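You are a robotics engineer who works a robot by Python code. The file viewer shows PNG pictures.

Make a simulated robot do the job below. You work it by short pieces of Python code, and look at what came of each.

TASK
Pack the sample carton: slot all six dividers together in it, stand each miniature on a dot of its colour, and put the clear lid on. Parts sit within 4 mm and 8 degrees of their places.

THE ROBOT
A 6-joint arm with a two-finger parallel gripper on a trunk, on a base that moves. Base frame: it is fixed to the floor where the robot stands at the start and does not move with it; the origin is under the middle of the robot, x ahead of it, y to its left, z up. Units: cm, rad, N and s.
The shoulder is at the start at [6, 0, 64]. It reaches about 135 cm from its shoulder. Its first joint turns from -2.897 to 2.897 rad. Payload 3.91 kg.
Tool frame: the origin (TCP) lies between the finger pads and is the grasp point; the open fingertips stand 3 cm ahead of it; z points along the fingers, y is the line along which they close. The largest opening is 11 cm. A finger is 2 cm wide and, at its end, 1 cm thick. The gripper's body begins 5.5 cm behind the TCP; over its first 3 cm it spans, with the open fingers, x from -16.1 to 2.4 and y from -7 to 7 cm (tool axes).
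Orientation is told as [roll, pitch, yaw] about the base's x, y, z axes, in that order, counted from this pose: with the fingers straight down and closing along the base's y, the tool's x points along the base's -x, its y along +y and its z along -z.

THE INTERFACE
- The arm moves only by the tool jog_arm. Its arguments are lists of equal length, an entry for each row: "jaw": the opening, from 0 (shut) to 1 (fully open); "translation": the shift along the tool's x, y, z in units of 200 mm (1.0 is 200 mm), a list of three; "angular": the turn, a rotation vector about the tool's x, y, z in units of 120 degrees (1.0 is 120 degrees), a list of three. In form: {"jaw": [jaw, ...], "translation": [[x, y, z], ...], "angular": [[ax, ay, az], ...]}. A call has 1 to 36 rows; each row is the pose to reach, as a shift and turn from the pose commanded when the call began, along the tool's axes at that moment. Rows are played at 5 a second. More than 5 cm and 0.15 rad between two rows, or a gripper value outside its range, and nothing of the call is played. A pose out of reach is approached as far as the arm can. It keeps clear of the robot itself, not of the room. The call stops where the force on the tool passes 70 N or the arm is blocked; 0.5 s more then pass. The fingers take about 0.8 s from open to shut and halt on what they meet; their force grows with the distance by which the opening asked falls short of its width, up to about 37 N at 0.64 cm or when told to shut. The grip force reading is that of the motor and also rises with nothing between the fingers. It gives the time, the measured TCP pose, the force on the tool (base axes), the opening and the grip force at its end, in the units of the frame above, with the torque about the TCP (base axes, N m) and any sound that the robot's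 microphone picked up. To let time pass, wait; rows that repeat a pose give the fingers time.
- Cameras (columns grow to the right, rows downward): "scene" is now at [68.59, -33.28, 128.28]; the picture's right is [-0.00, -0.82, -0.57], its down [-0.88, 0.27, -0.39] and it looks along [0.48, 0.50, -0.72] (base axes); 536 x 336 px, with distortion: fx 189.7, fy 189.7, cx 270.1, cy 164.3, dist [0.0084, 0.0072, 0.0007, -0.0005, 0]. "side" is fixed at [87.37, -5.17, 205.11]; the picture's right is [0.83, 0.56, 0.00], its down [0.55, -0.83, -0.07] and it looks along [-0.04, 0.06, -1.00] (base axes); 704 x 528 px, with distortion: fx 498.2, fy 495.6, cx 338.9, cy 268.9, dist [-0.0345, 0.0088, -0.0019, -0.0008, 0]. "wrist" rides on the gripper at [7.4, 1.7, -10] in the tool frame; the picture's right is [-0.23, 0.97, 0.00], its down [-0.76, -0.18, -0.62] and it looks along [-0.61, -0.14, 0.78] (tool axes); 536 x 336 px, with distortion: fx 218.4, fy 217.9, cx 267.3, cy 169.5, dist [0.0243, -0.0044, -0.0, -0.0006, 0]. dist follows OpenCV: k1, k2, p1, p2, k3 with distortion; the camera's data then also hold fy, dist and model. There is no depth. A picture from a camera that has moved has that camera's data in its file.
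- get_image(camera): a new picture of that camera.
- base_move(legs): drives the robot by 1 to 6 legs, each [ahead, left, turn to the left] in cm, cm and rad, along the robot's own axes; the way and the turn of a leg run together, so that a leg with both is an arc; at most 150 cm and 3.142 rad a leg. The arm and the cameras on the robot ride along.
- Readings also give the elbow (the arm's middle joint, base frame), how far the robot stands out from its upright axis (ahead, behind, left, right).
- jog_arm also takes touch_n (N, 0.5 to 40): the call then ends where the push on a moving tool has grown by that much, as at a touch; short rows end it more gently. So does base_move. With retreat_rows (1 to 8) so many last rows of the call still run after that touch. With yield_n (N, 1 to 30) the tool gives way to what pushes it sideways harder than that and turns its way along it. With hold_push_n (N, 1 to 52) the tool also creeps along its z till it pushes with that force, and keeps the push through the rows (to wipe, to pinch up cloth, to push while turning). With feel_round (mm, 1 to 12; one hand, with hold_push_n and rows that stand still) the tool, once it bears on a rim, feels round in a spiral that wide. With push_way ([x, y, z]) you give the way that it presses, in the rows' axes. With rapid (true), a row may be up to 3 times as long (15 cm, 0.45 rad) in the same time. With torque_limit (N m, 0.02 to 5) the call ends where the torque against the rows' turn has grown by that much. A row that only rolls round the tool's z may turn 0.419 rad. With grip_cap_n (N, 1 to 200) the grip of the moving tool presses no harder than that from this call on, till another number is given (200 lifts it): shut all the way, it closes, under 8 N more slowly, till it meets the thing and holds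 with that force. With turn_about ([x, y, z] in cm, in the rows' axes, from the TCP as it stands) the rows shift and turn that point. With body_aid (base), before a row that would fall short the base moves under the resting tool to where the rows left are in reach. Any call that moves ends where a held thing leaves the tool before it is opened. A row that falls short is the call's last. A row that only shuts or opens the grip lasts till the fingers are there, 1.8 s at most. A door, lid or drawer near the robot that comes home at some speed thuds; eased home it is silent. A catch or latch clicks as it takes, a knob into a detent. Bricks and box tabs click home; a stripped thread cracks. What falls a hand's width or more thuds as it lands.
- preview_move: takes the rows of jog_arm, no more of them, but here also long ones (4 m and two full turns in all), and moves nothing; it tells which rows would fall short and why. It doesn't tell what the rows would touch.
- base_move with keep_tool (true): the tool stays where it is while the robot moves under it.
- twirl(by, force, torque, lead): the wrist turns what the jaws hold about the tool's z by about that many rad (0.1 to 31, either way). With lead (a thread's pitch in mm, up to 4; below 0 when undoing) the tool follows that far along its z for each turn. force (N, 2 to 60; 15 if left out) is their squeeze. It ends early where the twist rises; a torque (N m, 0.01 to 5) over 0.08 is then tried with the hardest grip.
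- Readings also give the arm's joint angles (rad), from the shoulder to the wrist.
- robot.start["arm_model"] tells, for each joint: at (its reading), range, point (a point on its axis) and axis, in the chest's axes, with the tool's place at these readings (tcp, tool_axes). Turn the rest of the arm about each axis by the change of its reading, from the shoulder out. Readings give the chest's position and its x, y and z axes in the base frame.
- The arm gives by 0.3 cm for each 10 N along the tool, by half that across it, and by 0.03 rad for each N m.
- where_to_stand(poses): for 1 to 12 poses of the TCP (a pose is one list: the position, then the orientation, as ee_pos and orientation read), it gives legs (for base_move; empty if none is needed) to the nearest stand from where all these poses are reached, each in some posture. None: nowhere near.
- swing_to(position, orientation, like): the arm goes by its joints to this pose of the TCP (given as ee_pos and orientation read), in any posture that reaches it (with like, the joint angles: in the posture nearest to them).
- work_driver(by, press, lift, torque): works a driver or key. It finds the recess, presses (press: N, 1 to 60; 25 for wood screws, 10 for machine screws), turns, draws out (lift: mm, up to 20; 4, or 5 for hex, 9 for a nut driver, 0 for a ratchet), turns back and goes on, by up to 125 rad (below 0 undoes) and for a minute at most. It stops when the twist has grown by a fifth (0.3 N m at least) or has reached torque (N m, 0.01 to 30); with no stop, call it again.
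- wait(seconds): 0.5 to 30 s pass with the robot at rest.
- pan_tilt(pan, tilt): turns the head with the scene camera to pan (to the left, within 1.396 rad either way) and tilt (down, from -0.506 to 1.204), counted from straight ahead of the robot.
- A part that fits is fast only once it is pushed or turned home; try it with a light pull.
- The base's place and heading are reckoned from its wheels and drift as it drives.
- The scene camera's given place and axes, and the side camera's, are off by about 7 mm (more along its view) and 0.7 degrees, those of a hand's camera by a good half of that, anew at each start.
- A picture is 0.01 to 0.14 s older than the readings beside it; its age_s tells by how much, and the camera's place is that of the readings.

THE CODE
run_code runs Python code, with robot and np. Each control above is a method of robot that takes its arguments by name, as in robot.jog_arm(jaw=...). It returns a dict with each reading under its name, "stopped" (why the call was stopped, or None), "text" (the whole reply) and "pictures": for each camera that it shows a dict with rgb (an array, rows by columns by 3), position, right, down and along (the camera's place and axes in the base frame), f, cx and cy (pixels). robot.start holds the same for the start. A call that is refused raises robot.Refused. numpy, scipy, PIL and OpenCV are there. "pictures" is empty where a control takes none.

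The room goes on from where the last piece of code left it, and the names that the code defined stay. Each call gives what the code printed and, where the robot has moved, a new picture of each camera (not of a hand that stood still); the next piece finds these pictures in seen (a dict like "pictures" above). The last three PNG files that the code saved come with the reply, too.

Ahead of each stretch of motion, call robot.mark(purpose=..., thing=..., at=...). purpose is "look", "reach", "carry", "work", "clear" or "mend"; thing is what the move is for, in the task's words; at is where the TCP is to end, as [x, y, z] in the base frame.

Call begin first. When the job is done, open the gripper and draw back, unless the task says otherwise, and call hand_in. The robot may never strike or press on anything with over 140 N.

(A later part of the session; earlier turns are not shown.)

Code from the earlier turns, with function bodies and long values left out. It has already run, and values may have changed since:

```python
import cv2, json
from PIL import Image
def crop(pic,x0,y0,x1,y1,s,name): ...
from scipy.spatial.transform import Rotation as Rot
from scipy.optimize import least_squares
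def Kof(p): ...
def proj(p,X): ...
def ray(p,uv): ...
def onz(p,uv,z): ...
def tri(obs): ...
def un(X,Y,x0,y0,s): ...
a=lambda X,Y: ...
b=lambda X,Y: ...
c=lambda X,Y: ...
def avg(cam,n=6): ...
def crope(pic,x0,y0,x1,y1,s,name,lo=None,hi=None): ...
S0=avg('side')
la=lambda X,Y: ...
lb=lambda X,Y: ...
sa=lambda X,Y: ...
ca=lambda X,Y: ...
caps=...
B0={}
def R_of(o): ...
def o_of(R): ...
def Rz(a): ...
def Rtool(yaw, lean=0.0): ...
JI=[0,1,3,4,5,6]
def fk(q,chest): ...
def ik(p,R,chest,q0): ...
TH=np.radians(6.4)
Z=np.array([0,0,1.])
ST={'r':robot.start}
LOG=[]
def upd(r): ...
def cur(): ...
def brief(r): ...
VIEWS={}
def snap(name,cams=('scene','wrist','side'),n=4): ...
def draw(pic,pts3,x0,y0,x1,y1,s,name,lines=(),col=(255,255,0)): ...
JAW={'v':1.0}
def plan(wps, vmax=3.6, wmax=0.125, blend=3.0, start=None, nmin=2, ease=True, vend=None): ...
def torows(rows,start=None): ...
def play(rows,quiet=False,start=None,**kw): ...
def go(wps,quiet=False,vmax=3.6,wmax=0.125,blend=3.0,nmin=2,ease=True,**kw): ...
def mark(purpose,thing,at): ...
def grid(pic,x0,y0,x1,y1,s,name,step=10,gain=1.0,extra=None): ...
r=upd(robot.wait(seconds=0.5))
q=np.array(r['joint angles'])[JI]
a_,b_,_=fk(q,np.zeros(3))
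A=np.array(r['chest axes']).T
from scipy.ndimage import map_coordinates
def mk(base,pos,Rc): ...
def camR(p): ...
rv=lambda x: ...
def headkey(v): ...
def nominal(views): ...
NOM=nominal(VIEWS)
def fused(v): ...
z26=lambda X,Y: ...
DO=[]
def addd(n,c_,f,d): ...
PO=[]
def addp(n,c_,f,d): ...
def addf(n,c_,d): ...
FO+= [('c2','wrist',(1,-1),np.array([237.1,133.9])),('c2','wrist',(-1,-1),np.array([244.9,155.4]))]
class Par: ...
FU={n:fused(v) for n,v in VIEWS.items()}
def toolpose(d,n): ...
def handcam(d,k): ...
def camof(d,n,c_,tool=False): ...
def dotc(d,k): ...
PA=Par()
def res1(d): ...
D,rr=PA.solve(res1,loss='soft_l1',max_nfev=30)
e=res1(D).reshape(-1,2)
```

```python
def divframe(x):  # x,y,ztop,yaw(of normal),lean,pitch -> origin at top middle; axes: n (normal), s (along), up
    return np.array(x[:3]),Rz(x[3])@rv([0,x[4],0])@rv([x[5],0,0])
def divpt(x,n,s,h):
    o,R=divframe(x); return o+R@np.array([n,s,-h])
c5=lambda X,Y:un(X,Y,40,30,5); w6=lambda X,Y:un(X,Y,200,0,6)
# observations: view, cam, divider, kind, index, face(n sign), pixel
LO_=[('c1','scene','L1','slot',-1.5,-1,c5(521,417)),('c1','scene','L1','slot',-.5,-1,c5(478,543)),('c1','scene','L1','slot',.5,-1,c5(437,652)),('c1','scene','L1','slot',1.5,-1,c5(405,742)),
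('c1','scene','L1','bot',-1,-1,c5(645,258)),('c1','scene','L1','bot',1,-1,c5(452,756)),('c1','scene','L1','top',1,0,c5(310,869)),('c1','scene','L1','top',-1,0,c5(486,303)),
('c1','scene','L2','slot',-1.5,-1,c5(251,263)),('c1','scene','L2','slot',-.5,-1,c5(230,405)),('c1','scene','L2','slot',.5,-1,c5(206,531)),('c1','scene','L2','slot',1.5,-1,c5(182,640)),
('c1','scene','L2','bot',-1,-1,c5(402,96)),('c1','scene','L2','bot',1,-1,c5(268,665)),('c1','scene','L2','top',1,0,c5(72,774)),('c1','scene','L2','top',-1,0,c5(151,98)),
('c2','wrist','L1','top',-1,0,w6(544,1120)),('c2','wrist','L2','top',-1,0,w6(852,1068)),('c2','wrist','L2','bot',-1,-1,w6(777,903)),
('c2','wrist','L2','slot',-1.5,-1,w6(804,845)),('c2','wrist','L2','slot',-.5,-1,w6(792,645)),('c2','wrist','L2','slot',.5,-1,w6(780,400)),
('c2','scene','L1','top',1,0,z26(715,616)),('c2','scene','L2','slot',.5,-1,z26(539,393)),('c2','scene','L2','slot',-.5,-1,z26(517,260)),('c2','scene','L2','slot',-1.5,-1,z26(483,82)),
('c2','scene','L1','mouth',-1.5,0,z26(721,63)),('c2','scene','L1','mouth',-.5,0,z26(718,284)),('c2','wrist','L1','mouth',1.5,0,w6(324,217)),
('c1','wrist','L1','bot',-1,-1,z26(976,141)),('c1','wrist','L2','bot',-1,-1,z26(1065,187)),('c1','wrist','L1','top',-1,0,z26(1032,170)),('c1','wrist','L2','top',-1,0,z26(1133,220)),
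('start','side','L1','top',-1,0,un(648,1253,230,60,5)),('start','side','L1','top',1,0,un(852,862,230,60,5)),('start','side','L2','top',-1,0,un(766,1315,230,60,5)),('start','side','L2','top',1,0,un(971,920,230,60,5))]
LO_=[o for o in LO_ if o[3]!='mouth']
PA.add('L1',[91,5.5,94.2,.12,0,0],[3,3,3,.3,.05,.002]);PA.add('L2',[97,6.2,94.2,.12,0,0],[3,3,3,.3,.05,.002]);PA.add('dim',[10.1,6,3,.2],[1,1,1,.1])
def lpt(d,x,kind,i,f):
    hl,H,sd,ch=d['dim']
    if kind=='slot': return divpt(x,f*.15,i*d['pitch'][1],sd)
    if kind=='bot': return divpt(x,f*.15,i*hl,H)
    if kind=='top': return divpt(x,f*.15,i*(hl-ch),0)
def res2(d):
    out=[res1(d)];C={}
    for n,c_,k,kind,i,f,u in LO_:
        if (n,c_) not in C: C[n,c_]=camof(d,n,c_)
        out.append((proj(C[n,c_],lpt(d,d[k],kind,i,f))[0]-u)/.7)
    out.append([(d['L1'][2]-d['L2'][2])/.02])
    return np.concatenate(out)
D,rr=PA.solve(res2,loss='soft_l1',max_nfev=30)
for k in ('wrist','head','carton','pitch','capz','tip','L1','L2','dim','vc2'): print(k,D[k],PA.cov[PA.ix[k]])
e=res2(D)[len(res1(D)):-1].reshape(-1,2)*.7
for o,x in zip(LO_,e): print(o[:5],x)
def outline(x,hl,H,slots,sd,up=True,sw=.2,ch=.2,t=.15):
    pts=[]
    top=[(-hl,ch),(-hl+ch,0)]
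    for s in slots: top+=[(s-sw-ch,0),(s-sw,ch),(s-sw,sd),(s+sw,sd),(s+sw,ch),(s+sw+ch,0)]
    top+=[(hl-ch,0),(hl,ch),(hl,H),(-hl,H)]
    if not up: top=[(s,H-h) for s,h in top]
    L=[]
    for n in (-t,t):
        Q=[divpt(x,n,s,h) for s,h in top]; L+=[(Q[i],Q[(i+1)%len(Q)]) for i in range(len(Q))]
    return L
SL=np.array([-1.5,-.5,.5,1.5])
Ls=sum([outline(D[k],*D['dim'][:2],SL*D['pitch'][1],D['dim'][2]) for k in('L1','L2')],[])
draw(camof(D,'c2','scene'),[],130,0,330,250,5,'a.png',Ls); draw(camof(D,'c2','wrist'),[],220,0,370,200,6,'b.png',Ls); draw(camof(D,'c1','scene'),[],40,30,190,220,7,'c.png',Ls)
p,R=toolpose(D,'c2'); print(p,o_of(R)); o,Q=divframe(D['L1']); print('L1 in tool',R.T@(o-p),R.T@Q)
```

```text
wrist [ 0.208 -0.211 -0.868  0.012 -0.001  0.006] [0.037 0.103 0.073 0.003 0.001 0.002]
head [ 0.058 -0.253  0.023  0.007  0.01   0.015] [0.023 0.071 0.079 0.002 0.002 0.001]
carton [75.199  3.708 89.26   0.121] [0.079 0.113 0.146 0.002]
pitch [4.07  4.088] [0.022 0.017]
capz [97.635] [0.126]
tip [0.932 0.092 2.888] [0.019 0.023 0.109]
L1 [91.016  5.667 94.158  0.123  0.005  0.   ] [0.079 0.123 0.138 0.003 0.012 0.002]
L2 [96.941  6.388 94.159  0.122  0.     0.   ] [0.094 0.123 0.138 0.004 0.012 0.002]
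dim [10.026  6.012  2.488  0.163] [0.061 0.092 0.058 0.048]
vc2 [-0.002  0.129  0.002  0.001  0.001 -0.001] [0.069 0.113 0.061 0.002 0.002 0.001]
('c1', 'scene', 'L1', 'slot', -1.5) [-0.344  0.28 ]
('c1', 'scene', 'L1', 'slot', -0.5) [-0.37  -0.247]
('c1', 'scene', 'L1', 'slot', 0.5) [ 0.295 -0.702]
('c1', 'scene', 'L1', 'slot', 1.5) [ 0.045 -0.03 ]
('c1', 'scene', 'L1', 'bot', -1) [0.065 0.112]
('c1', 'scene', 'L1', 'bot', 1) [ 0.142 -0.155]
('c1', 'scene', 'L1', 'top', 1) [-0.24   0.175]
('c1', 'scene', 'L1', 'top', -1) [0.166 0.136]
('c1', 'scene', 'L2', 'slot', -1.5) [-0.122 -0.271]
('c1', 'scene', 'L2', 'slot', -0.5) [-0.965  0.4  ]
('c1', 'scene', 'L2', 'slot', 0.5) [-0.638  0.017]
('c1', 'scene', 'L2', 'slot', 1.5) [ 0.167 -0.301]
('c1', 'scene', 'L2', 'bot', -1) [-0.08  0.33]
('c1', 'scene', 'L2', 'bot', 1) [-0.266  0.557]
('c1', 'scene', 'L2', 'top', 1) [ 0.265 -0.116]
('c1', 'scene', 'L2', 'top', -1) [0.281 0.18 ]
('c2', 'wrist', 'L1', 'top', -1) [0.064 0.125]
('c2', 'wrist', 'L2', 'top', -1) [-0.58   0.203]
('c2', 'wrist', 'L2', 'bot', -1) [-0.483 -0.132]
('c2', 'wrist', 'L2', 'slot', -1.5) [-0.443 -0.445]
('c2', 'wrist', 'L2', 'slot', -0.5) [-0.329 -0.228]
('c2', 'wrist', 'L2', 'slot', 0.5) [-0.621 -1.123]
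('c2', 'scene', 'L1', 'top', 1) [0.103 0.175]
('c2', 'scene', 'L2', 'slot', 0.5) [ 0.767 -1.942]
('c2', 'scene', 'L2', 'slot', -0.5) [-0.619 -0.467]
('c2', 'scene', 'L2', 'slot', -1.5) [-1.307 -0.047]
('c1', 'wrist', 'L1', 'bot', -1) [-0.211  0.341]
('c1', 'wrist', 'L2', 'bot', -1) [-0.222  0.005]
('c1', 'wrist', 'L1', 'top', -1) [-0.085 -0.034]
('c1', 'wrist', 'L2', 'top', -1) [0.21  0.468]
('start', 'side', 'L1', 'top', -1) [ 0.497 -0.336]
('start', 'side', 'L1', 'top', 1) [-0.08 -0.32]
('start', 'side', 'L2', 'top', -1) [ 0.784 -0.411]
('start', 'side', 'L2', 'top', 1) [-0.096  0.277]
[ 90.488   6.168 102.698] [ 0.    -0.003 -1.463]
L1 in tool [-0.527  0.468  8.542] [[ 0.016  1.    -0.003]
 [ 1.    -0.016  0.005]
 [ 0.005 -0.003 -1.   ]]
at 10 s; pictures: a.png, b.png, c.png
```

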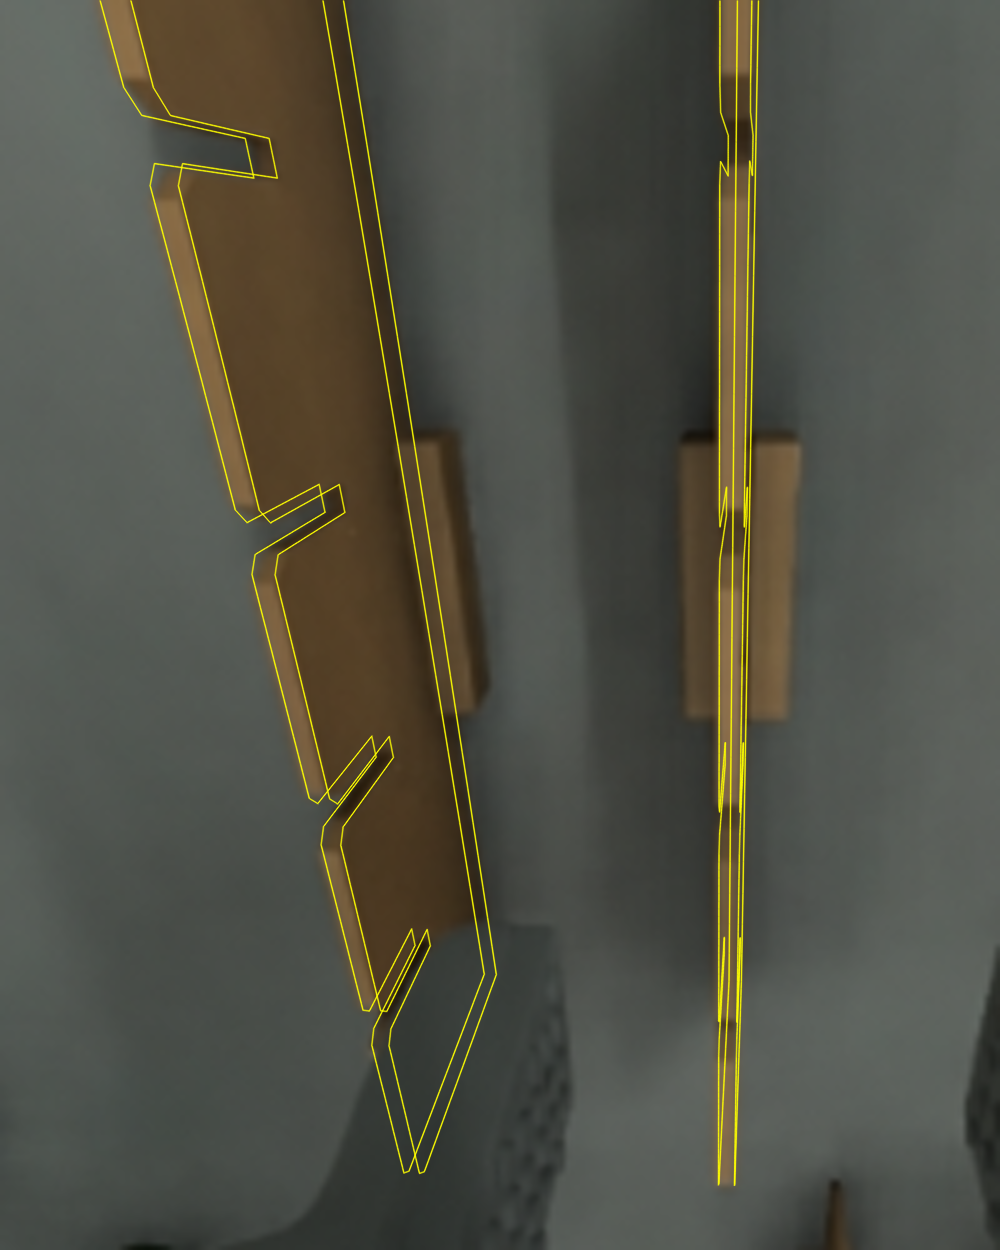

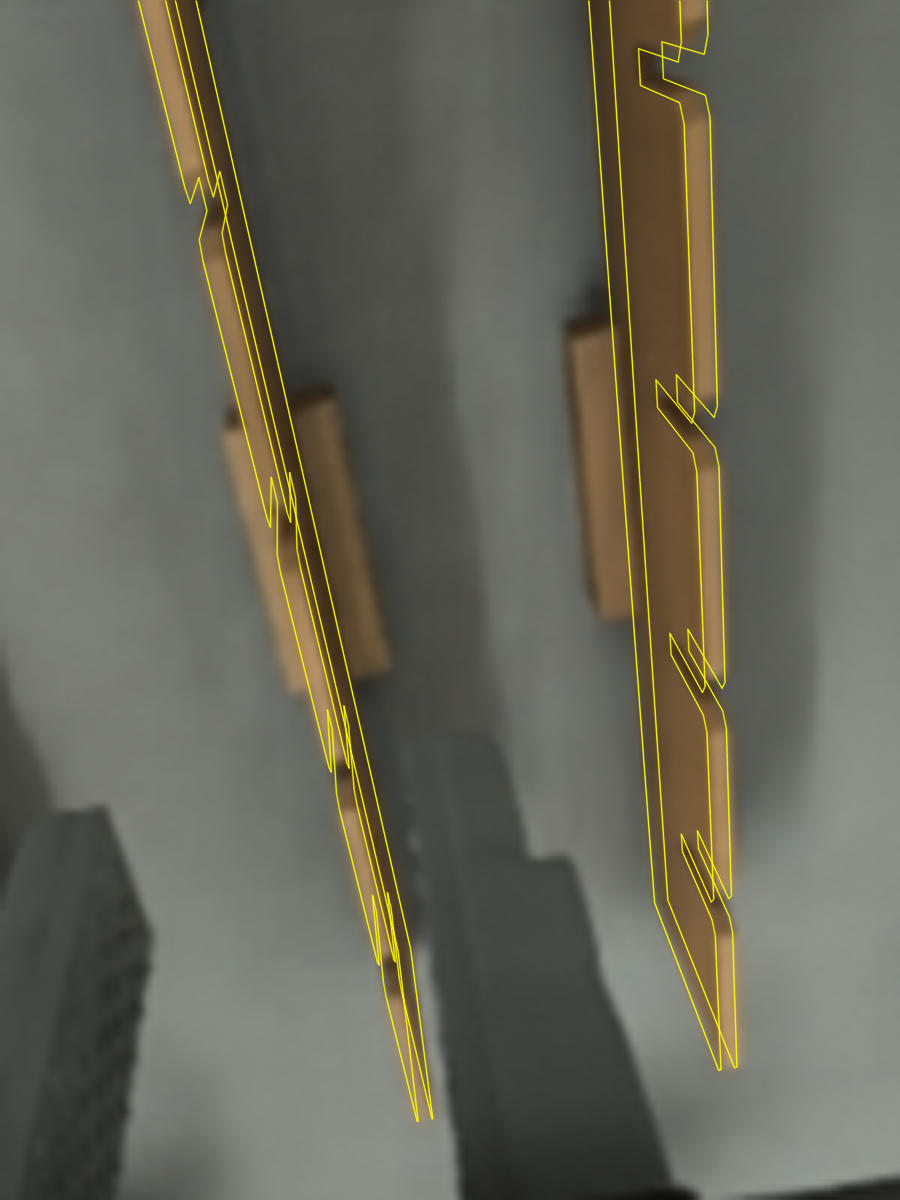

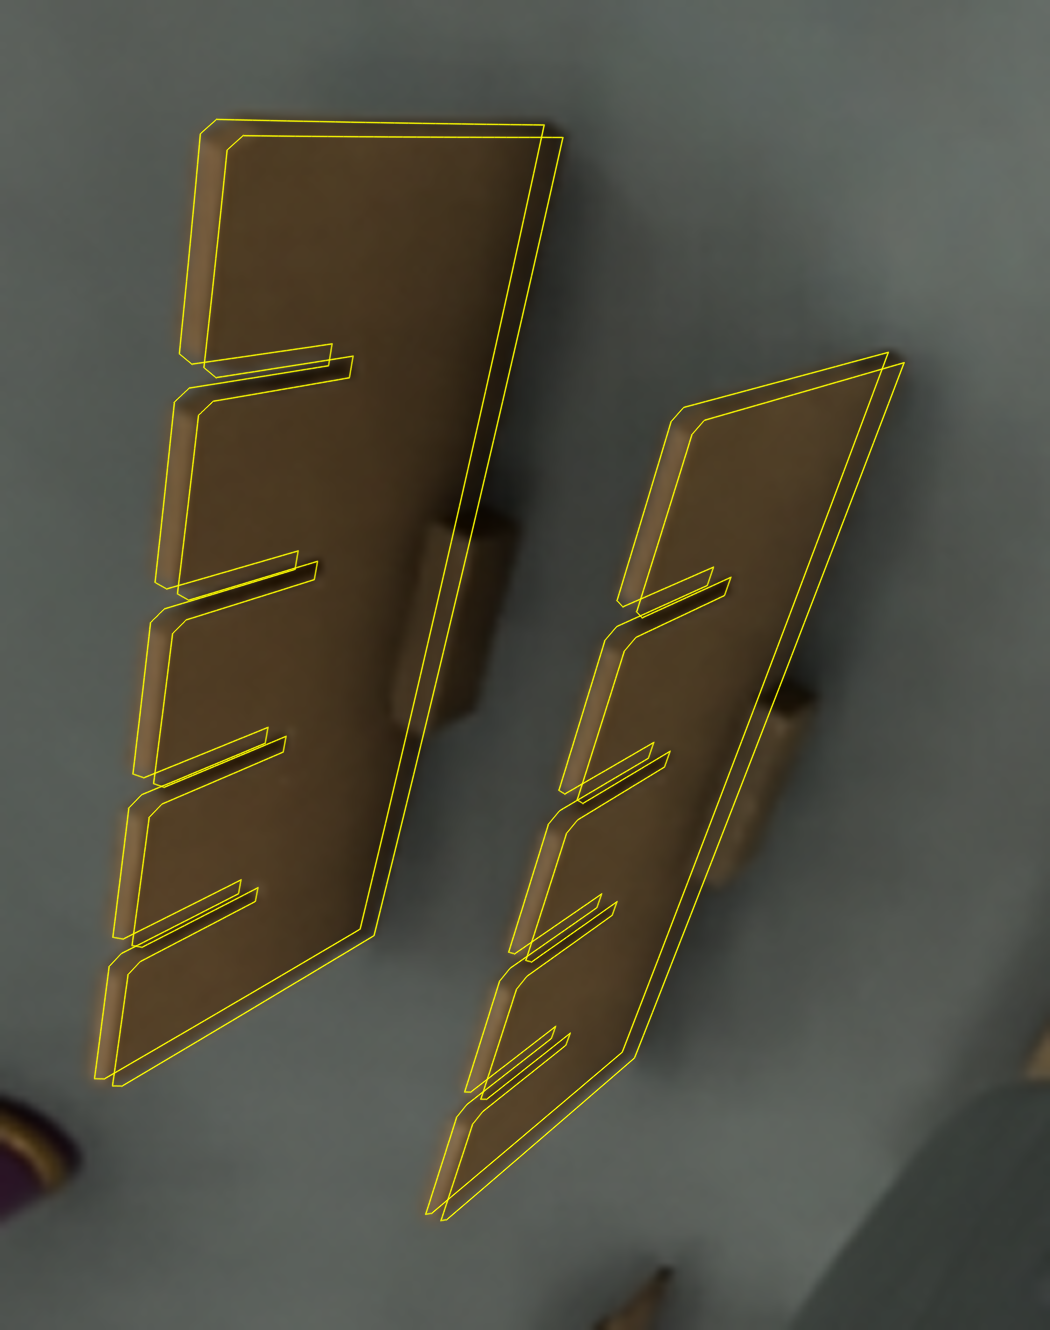

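```python
EST={'p':toolpose(D,'c2')[0],'R':toolpose(D,'c2')[1]}
def meas():
    r=ST['r']; return np.array(r['ee_pos'],float),R_of(r['orientation'])
def cur(): return EST['p'].copy(),EST['R'].copy()
def play(rows,quiet=False,start=None,**kw):
    r=upd(robot.jog_arm(**torows(rows,start),**kw)); LOG.append(r['text']); JAW['v']=rows[-1][2]
    p,R=meas()
    if not quiet or r['stopped']:
        brief(r); print('   rows',len(rows),'read-aim',p-rows[-1][0],Rot.from_matrix(R@rows[-1][1].T).as_rotvec())
    if r['stopped'] or np.linalg.norm(p-rows[-1][0])>.8 or 'hold_push_n' in kw or 'yield_n' in kw: EST.update(p=p,R=R)
    else: EST.update(p=rows[-1][0].copy(),R=rows[-1][1].copy())
    return r
def snap(name,cams=('scene','wrist','side'),n=3):
    p,R=meas(); VIEWS[name]={'p':p,'R':R,'w':ST['r']['gripper_width'],'head':ST['r']['head pan, tilt'],'q':ST['r']['joint angles'],'est':cur()}
    for c in cams: VIEWS[name][c]=avg(c,n)
    FU[name]=fused(VIEWS[name]); return VIEWS[name]
def brief(r):
    print('t',r['t'],'pos',r['ee_pos'],'ori',r['orientation'],'F',r['force'],'T',r['ft_torque'],'w',r['gripper_width'],'gf',r['grasp_force'],'stopped',r['stopped'])
    for l in r['text'].split('\n'):
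        if not l.startswith(('t:','ee_pos','orientation','force:','ft_torque','gripper_width','grasp_force','joint angles','elbow','robot x','stands out','chest','head pan','joints allow')): print('   >',l)
Rg=Rtool(np.degrees(0.122)-90); pg=np.array([D['L1'][0],D['L1'][1],D['L1'][2]+.5])
mark('reach','long divider',pg)
rows=plan([(pg+[0,0,3.5],Rg,.22),(pg,Rg,.18)],vmax=2.5)
rows+=[(pg,Rg,0.0)]
play(rows); snap('g1')
for i,c_ in enumerate(['scene','wrist']): crop(VIEWS['g1'][c_],0,0,536,336,2.6,'abc'[i]+'.png')
```

```text
t 11.8 pos [91.13, 5.51, 94.56] ori [-0.004, -0.003, -1.449] F [-6.0, -1.3, -0.5] T [-0.05, 0.25, 0.0] w 0.17 gf 37.0 stopped None
   rows 7 read-aim [ 0.114 -0.157 -0.098] [-0.003  0.004 -0.   ]
at 12 s; pictures: scene, wrist, side, a.png, b.png
```

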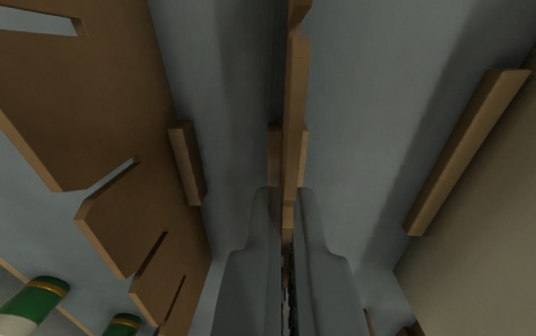

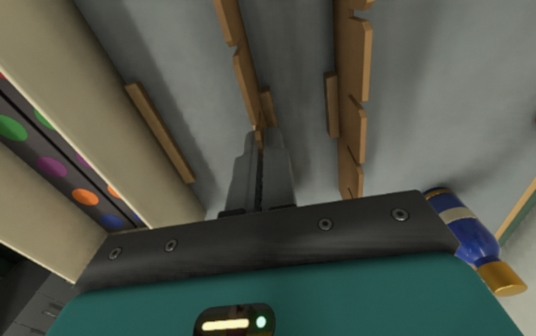

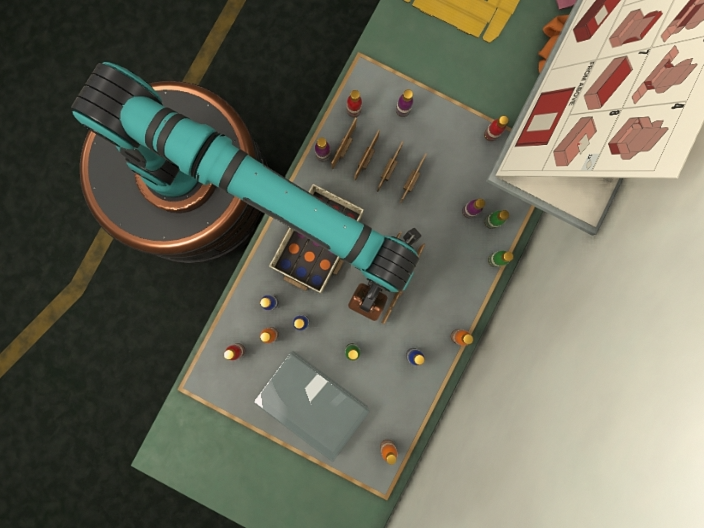

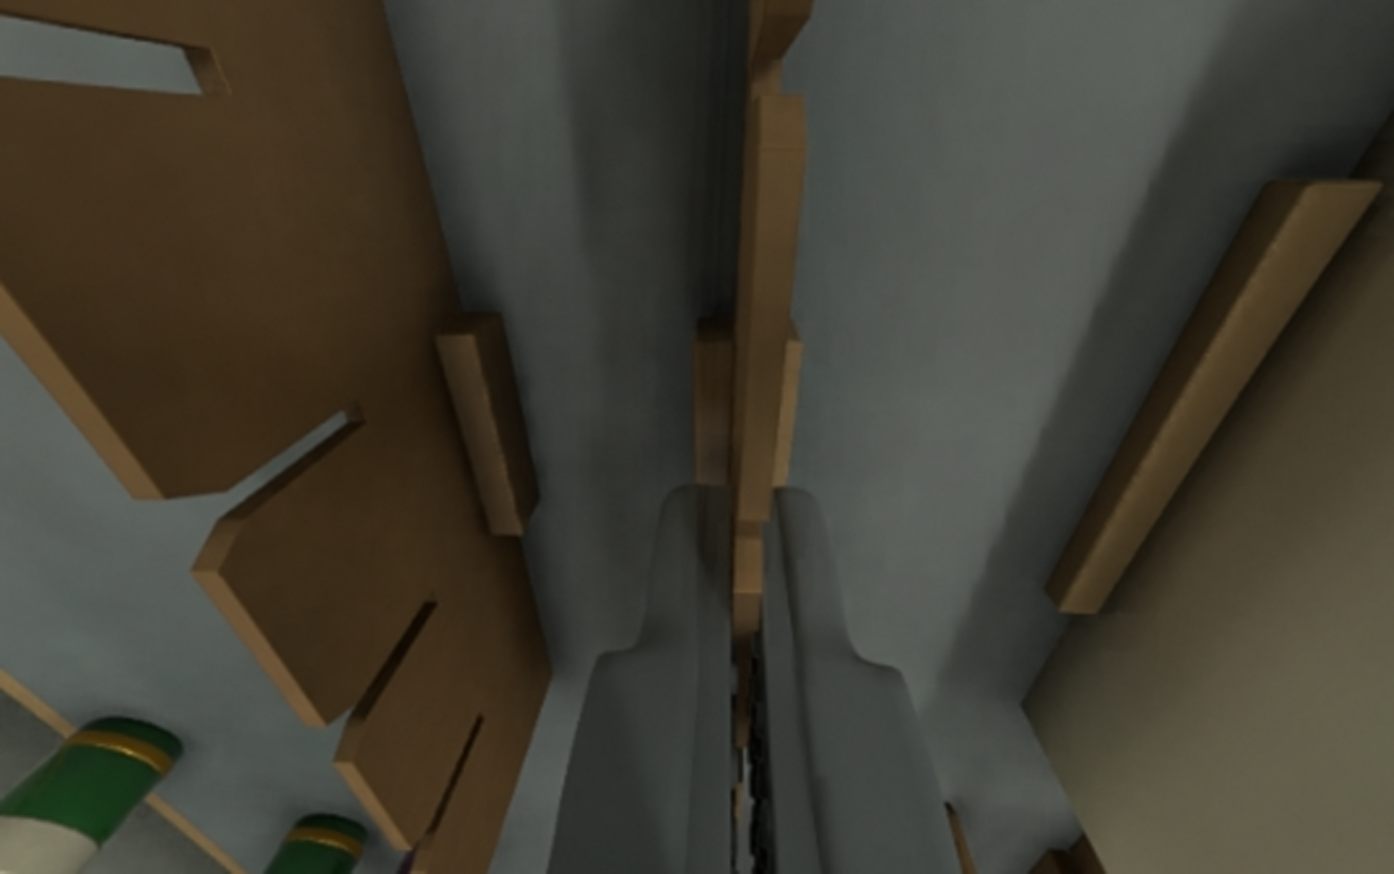

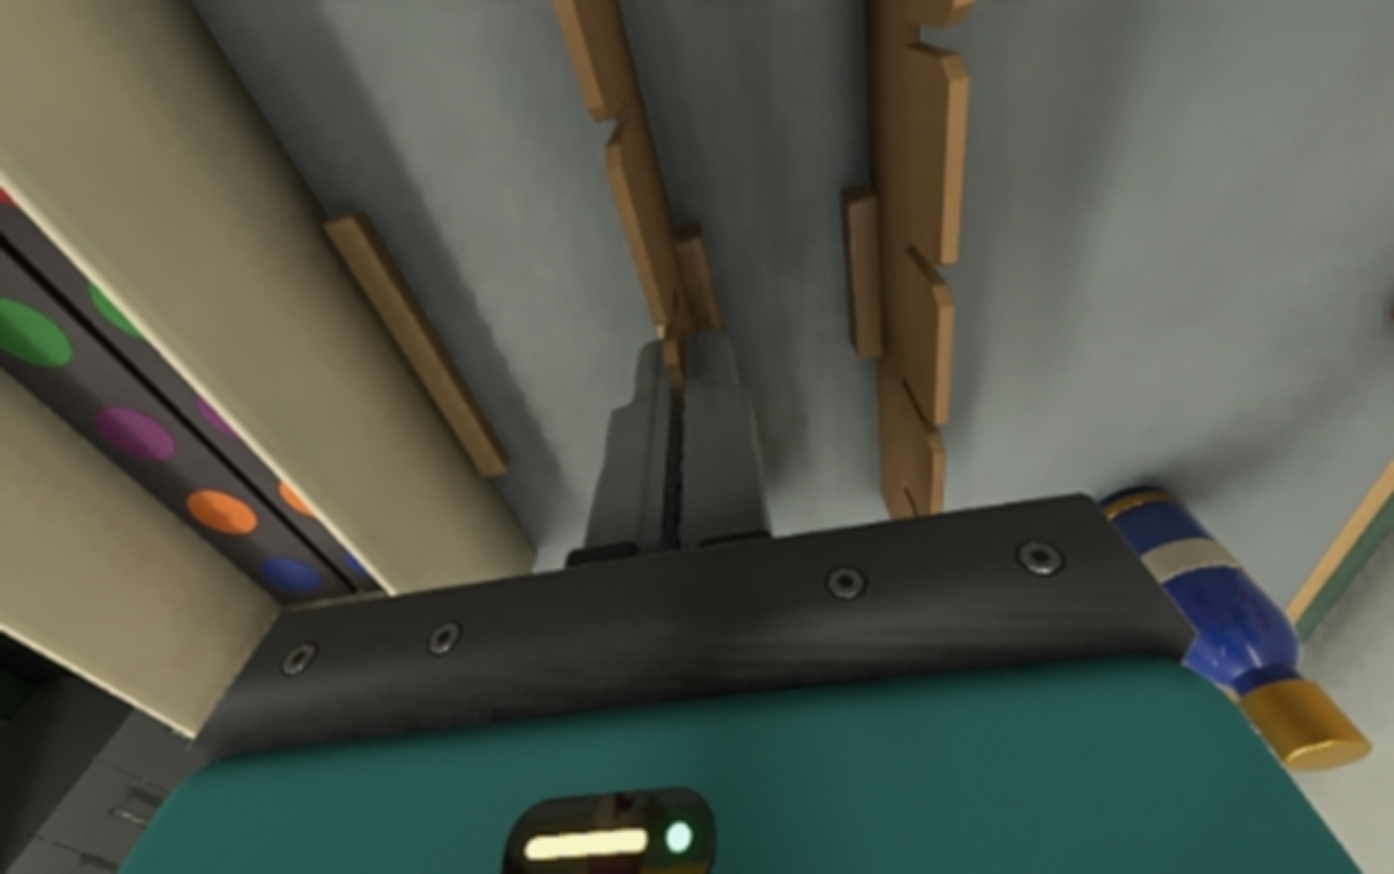

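```python
def cart(u,v,z,d=None):
    d=d or D; x,y,zz,th=d['carton']; q=np.array([x,y,0])+Rz(th)@[u,v,0]; q[2]=z; return q
Rg=Rtool(np.degrees(D['carton'][3])-90)
t_=cart(-D['pitch'][0]/2,0,102.6)
mark('carry','long divider',cart(-D['pitch'][0]/2,0,94.9))
p,R=cur()
go([(p+[-.15,0,2],R),(p+[-.5,0,9.2],R),(t_+[0,0,1.2],Rg),(t_,Rg)],blend=[1,3.5,1.2]); snap('h1')
for i,c_ in enumerate(['scene','wrist']): crop(VIEWS['h1'][c_],0,0,536,336,2.6,'abc'[i]+'.png')
```

```text
t 14.4 pos [73.22, 3.42, 102.65] ori [0.005, -0.002, -1.451] F [-0.2, 0.6, 0.5] T [0.01, 0.04, -0.04] w 0.17 gf 37.2 stopped None
   rows 10 read-aim [ 0.041 -0.043  0.05 ] [-0.001 -0.005 -0.001]
at 14 s; pictures: scene, wrist, side, a.png, b.png
```

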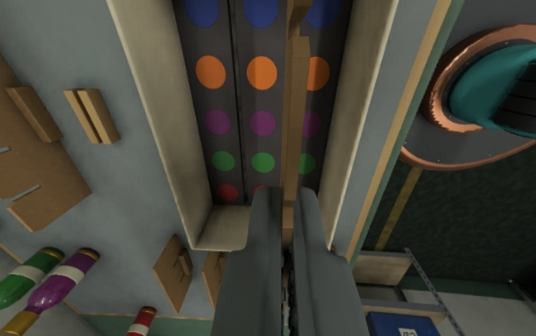

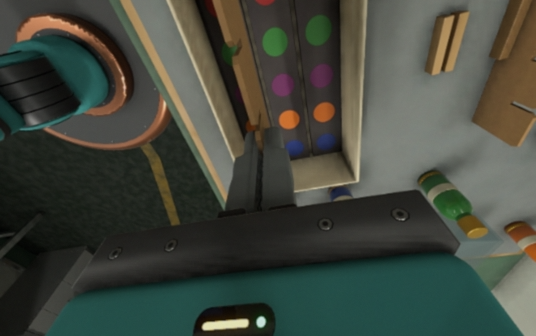

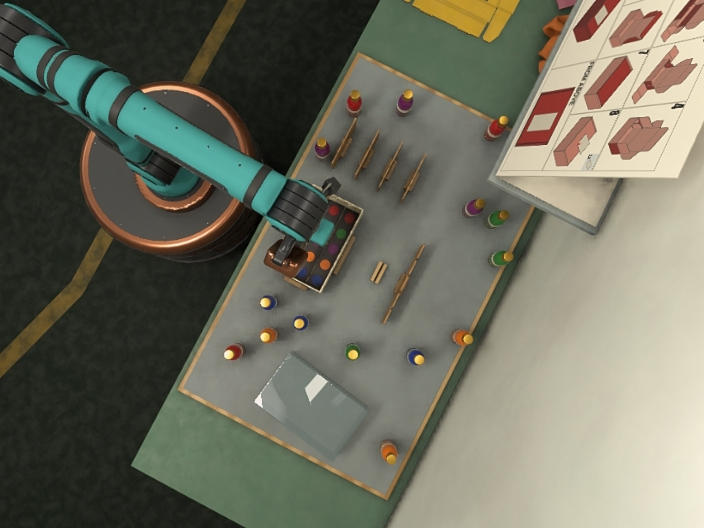

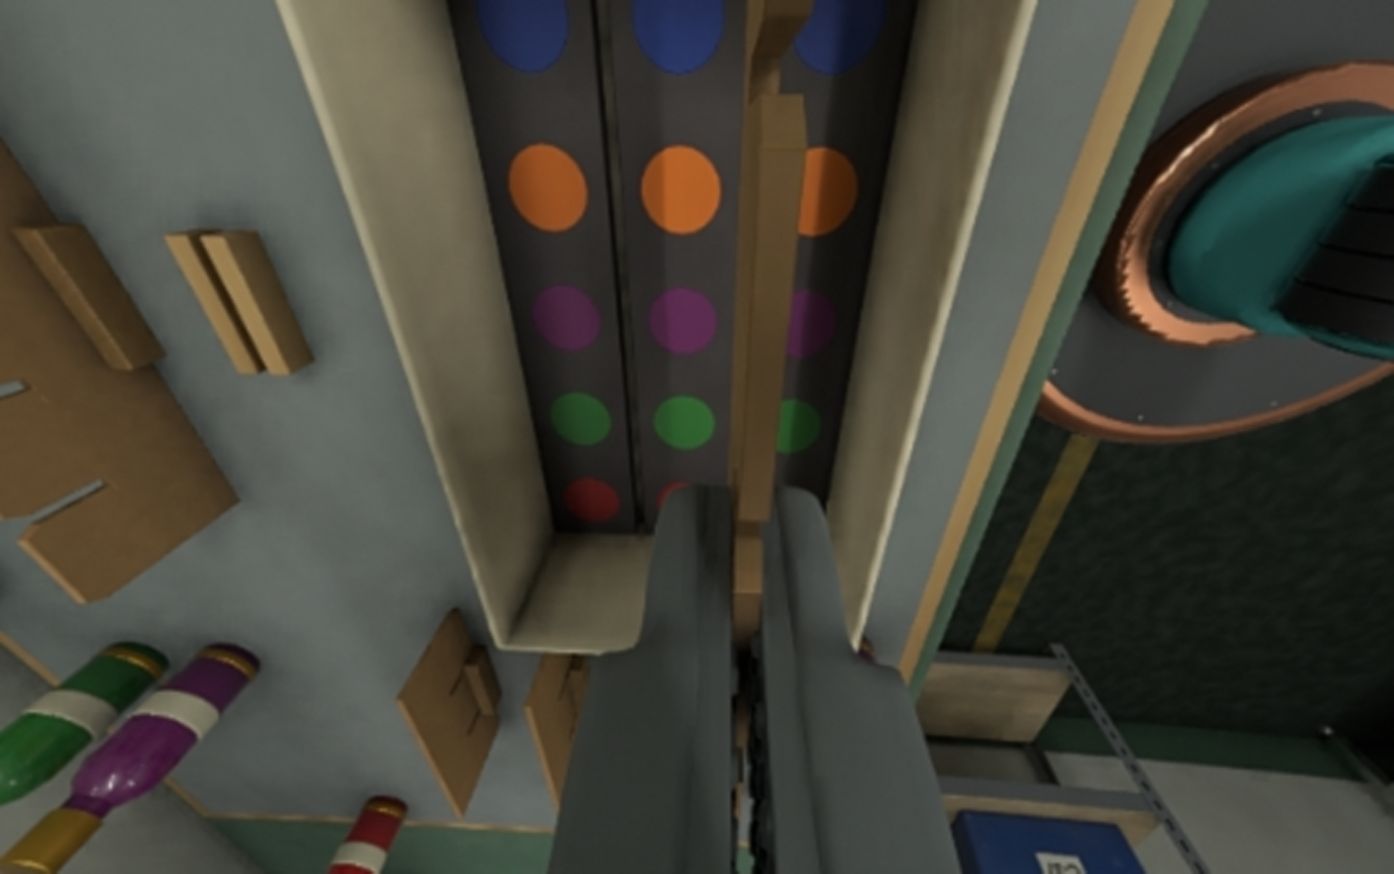

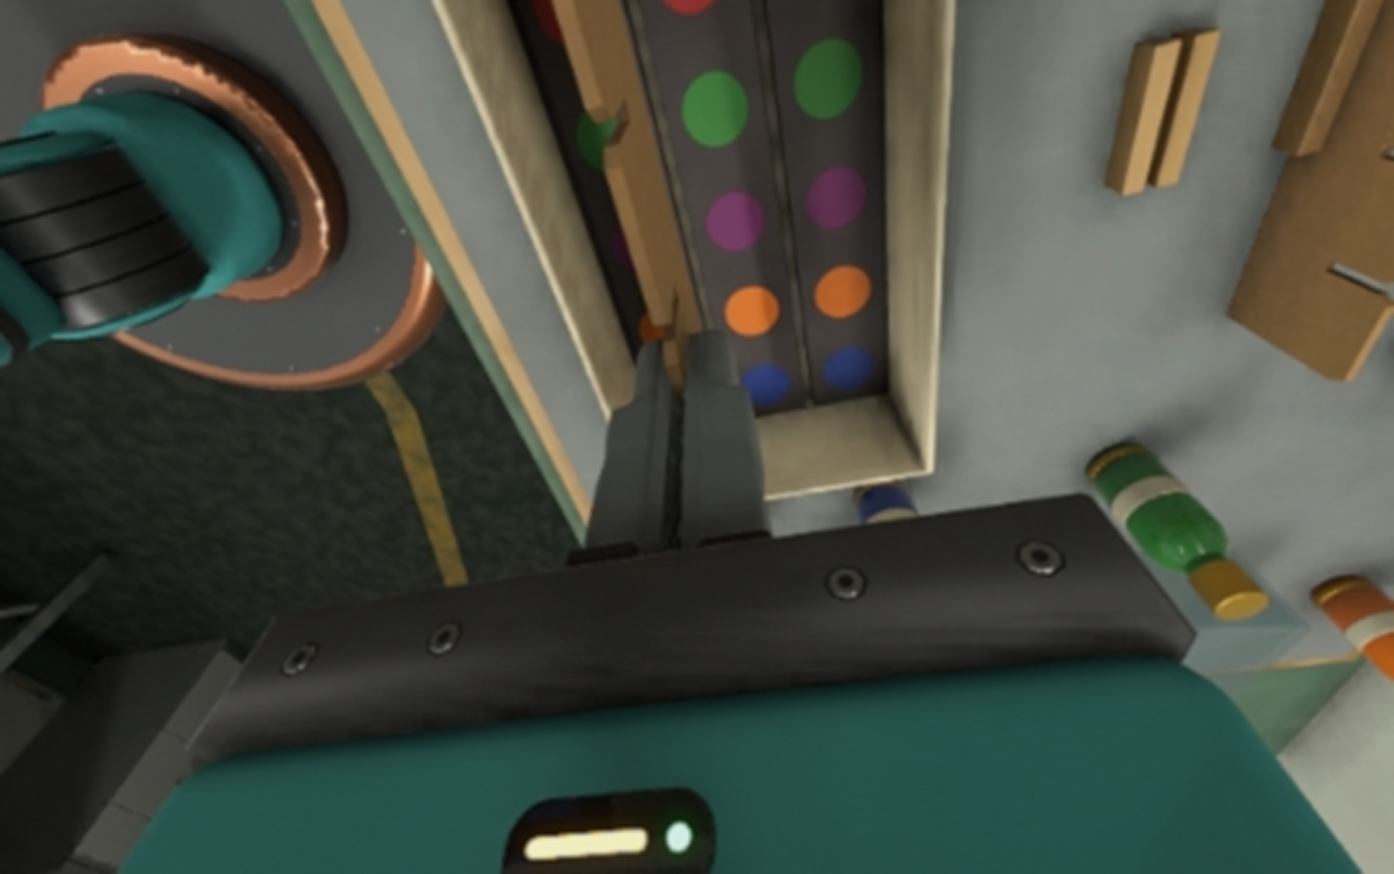

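```python
HUE={2:np.array([2,-1,-1.]),1:np.array([-1,2,-1.]),0:np.array([1,-2,1.]),-1:np.array([1,0,-1.]),-2:np.array([-1,-1,2.])}
def prof(img,x0,n,t):
    X=x0[:,None,:]+n[:,None,:]*t[None,:,None]
    return np.stack([map_coordinates(img[...,k],[X[...,1],X[...,0]],order=3,mode='nearest') for k in range(3)],-1)
def inimg(img,x,m=4): return (x[:,0]>m)&(x[:,0]<img.shape[1]-1-m)&(x[:,1]>m)&(x[:,1]<img.shape[0]-1-m)
def front(cam,X,lim=1.9):
    Y=(np.atleast_2d(X)-cam['position'])@camR(cam).T; return (Y[:,2]>.5)&(np.hypot(Y[:,0],Y[:,1])<lim*Y[:,2])
def dot_edges(cam,d,w=3.2,tol=1.6,na=20,only=None):
    img=cam['rgb'].astype(float);t=np.arange(-w,w+.01,.2);A=np.linspace(0,2*np.pi,na,endpoint=False);E=np.c_[np.cos(A),np.sin(A),0*A];rd=d['rd'][0]
    keys=[(i,j) for i in(-1,0,1) for j in range(-2,3) if only is None or (i,j) in only]
    X=np.concatenate([dotc(d,k)+rd*E for k in keys]);EE=np.tile(E,(len(keys),1));KK=np.repeat(np.array(keys),na,0)
    x0=proj(cam,X);tg=proj(cam,X+.01*np.cross(Z,EE))-x0;ro=(proj(cam,X+.01*EE)-x0)/.01
    n=np.c_[tg[:,1],-tg[:,0]];n/=np.linalg.norm(n,axis=1,keepdims=True);sc=(n*ro).sum(1);n*=np.sign(sc)[:,None];sc=abs(sc)
    ok=inimg(img,x0)&front(cam,X);pr=prof(img,x0,n,t);out=[]
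    for a_ in np.where(ok)[0]:
        h=HUE[KK[a_,1]];m=pr[a_]@h/np.linalg.norm(h);vi=m[:4].mean();vo=m[-4:].mean()
        ci=pr[a_,:4].mean(0);ci=ci-ci.mean();co=pr[a_,-4:].mean(0)
        if vi<9 or abs(vo)>.28*vi or ci@h/np.linalg.norm(h)<.8*np.linalg.norm(ci) or np.linalg.norm(co-co.mean())>8: continue
        k=np.where((m[:-1]>(vi+vo)/2)&(m[1:]<=(vi+vo)/2))[0]
        if len(k)!=1: continue
        k=k[0];tt=t[k]+.2*(m[k]-(vi+vo)/2)/(m[k]-m[k+1])
        if abs(tt)<tol: out.append((*KK[a_],*(x0[a_]+tt*n[a_]),sc[a_]))
    out=np.array(out).reshape(-1,5)
    keep=[((out[:,0]==o[0])&(out[:,1]==o[1])).sum()>=5 for o in out]; out=out[np.array(keep,bool)]
    nrm=ray(mk(cam,np.zeros(3),np.eye(3)),out[:,2:4]) if len(out) else np.zeros((0,3))
    return out,nrm
def dot_res(cam,d,eo,bias=0):
    o,nrm=eo
    if not len(o): return np.zeros(0)
    dd=nrm@camR(cam);x,y,z,th=d['carton'];X=cam['position']+dd*((z-cam['position'][2])/dd[:,2])[:,None]
    Q=(X-[x,y,z])@Rz(th)
    return (np.hypot(Q[:,0]-o[:,0]*d['pitch'][0],Q[:,1]-o[:,1]*d['pitch'][1])-d['rd'][0])*o[:,4]-bias
def line_edges(cam,A,B,n=12,w=2.0,thr=4,pol=None):
    img=cam['rgb'].astype(float);X=np.linspace(A,B,n);x0=proj(cam,X);tg=proj(cam,X+(np.array(B)-A)*1e-3)-x0
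    nn=np.c_[tg[:,1],-tg[:,0]];nn/=np.linalg.norm(nn,axis=1,keepdims=True);tg=np.c_[-nn[:,1],nn[:,0]]
    t=np.arange(-w-.6,w+.61,.2);pr=sum(prof(img,x0+k*tg,nn,t) for k in(-1,0,1))/3
    g=(pr[:,4:]-pr[:,:-4])/.8;tt=t[2:-2]
    g=np.linalg.norm(g,axis=2) if pol is None else g@np.array(pol,float)
    out=[]
    for a_ in np.where(inimg(img,x0,3)&front(cam,X))[0]:
        k=g[a_].argmax()
        if 0<k<len(tt)-1 and g[a_,k]>thr:
            y0,y1,y2=g[a_,k-1:k+2];out.append(x0[a_]+nn[a_]*(tt[k]+.1*(y0-y2)/(y0-2*y1+y2)))
    out=np.array(out).reshape(-1,2)
    return out,(ray(mk(cam,np.zeros(3),np.eye(3)),out) if len(out) else np.zeros((0,3)))
def line_res(cam,A,B,eo):
    if not len(eo[1]): return np.zeros(0)
    N=camR(cam)@np.cross(np.array(A)-cam['position'],np.array(B)-A);N=N/np.hypot(N[0],N[1])
    return (eo[1]@N)/eo[1][:,2]*cam['f']
def showpts(cam,pts,x0,y0,x1,y1,s,name,lines=(),gain=1.4):
    c2=dict(cam);c2['rgb']=np.clip(cam['rgb']*gain,0,255).astype(np.uint8)
    c=draw(c2,[],x0,y0,x1,y1,s,None,lines)
    for u in pts: cv2.circle(c,tuple(np.round(((np.array(u)-[x0,y0]+.5)*s-.5)).astype(int).tolist()),2,(0,255,255),-1)
    Image.fromarray(c).save(name)
PA.add('rd',1.25,.3)
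for n in('g1','h1'): PA.add('v'+n,np.zeros(6),[.08]*3+[.0015]*3)
addd('h1','scene',z26,{(1,-1):(547,187),(0,-1):(680,190),(1,0):(566,318),(0,0):(683,321),(1,1):(580,418),(0,1):(684,422),(1,2):(591,499)})
addd('h1','wrist',z26,{(0,1):(714,108),(1,1):(827,78),(0,0):(735,221),(1,0):(836,197),(0,-1):(751,310),(1,-1):(842,291),(1,-2):(847,369)})
addd('g1','wrist',z26,{(-1,0):(134,433),(-1,-1):(221,511),(-1,-2):(290,575)})
addp('h1','wrist',z26,{'G1':(1241,603)}); addp('g1','wrist',z26,{'B3':(1329,752)})
D,rr=PA.solve(res2,loss='soft_l1',max_nfev=20)
for k in ('wrist','head','carton','pitch','vh1','vg1'): print(k,D[k],PA.cov[PA.ix[k]])
DV=[('start','side'),('start','scene'),('start','wrist'),('b1','scene'),('c1','scene'),('c2','scene'),('c2','wrist'),('g1','wrist'),('h1','scene'),('h1','wrist')]
DE={k:dot_edges(camof(D,*k),D) for k in DV}
for k in DV:
    e=dot_res(camof(D,*k),D,DE[k]); print(k,len(e),e.mean().round(2),e.std().round(2))
grid(VIEWS['h1']['scene'],250,0,340,260,5,'a.png',gain=2.2); grid(VIEWS['h1']['wrist'],190,0,310,170,8,'b.png',gain=1.8)
showpts(camof(D,'h1','scene'),DE['h1','scene'][0][:,2:4],100,0,420,270,4,'c.png')
```

```text
wrist [ 0.24  -0.131 -0.851  0.008 -0.     0.005] [0.032 0.094 0.07  0.003 0.001 0.001]
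head [ 0.057 -0.23   0.06   0.007  0.009  0.016] [0.021 0.07  0.078 0.002 0.001 0.001]
carton [75.145  3.745 89.172  0.121] [0.059 0.061 0.116 0.002]
pitch [4.088 4.099] [0.018 0.013]
vh1 [ 0.045 -0.015  0.003  0.001  0.    -0.   ] [0.059 0.057 0.05  0.002 0.001 0.001]
vg1 [-0.069  0.039 -0.021  0.     0.    -0.001] [0.073 0.063 0.055 0.001 0.001 0.002]
('start', 'side') 54 -0.33 0.09
('start', 'scene') 151 -0.24 0.22
('start', 'wrist') 77 -0.32 0.22
('b1', 'scene') 74 -0.37 0.26
('c1', 'scene') 201 -0.34 0.21
('c2', 'scene') 109 -0.55 0.39
('c2', 'wrist') 193 -0.42 0.24
('g1', 'wrist') 75 -0.4 0.38
('h1', 'scene') 208 -0.51 0.3
('h1', 'wrist') 169 -0.46 0.26
at 14 s; pictures: a.png, b.png, c.png
```

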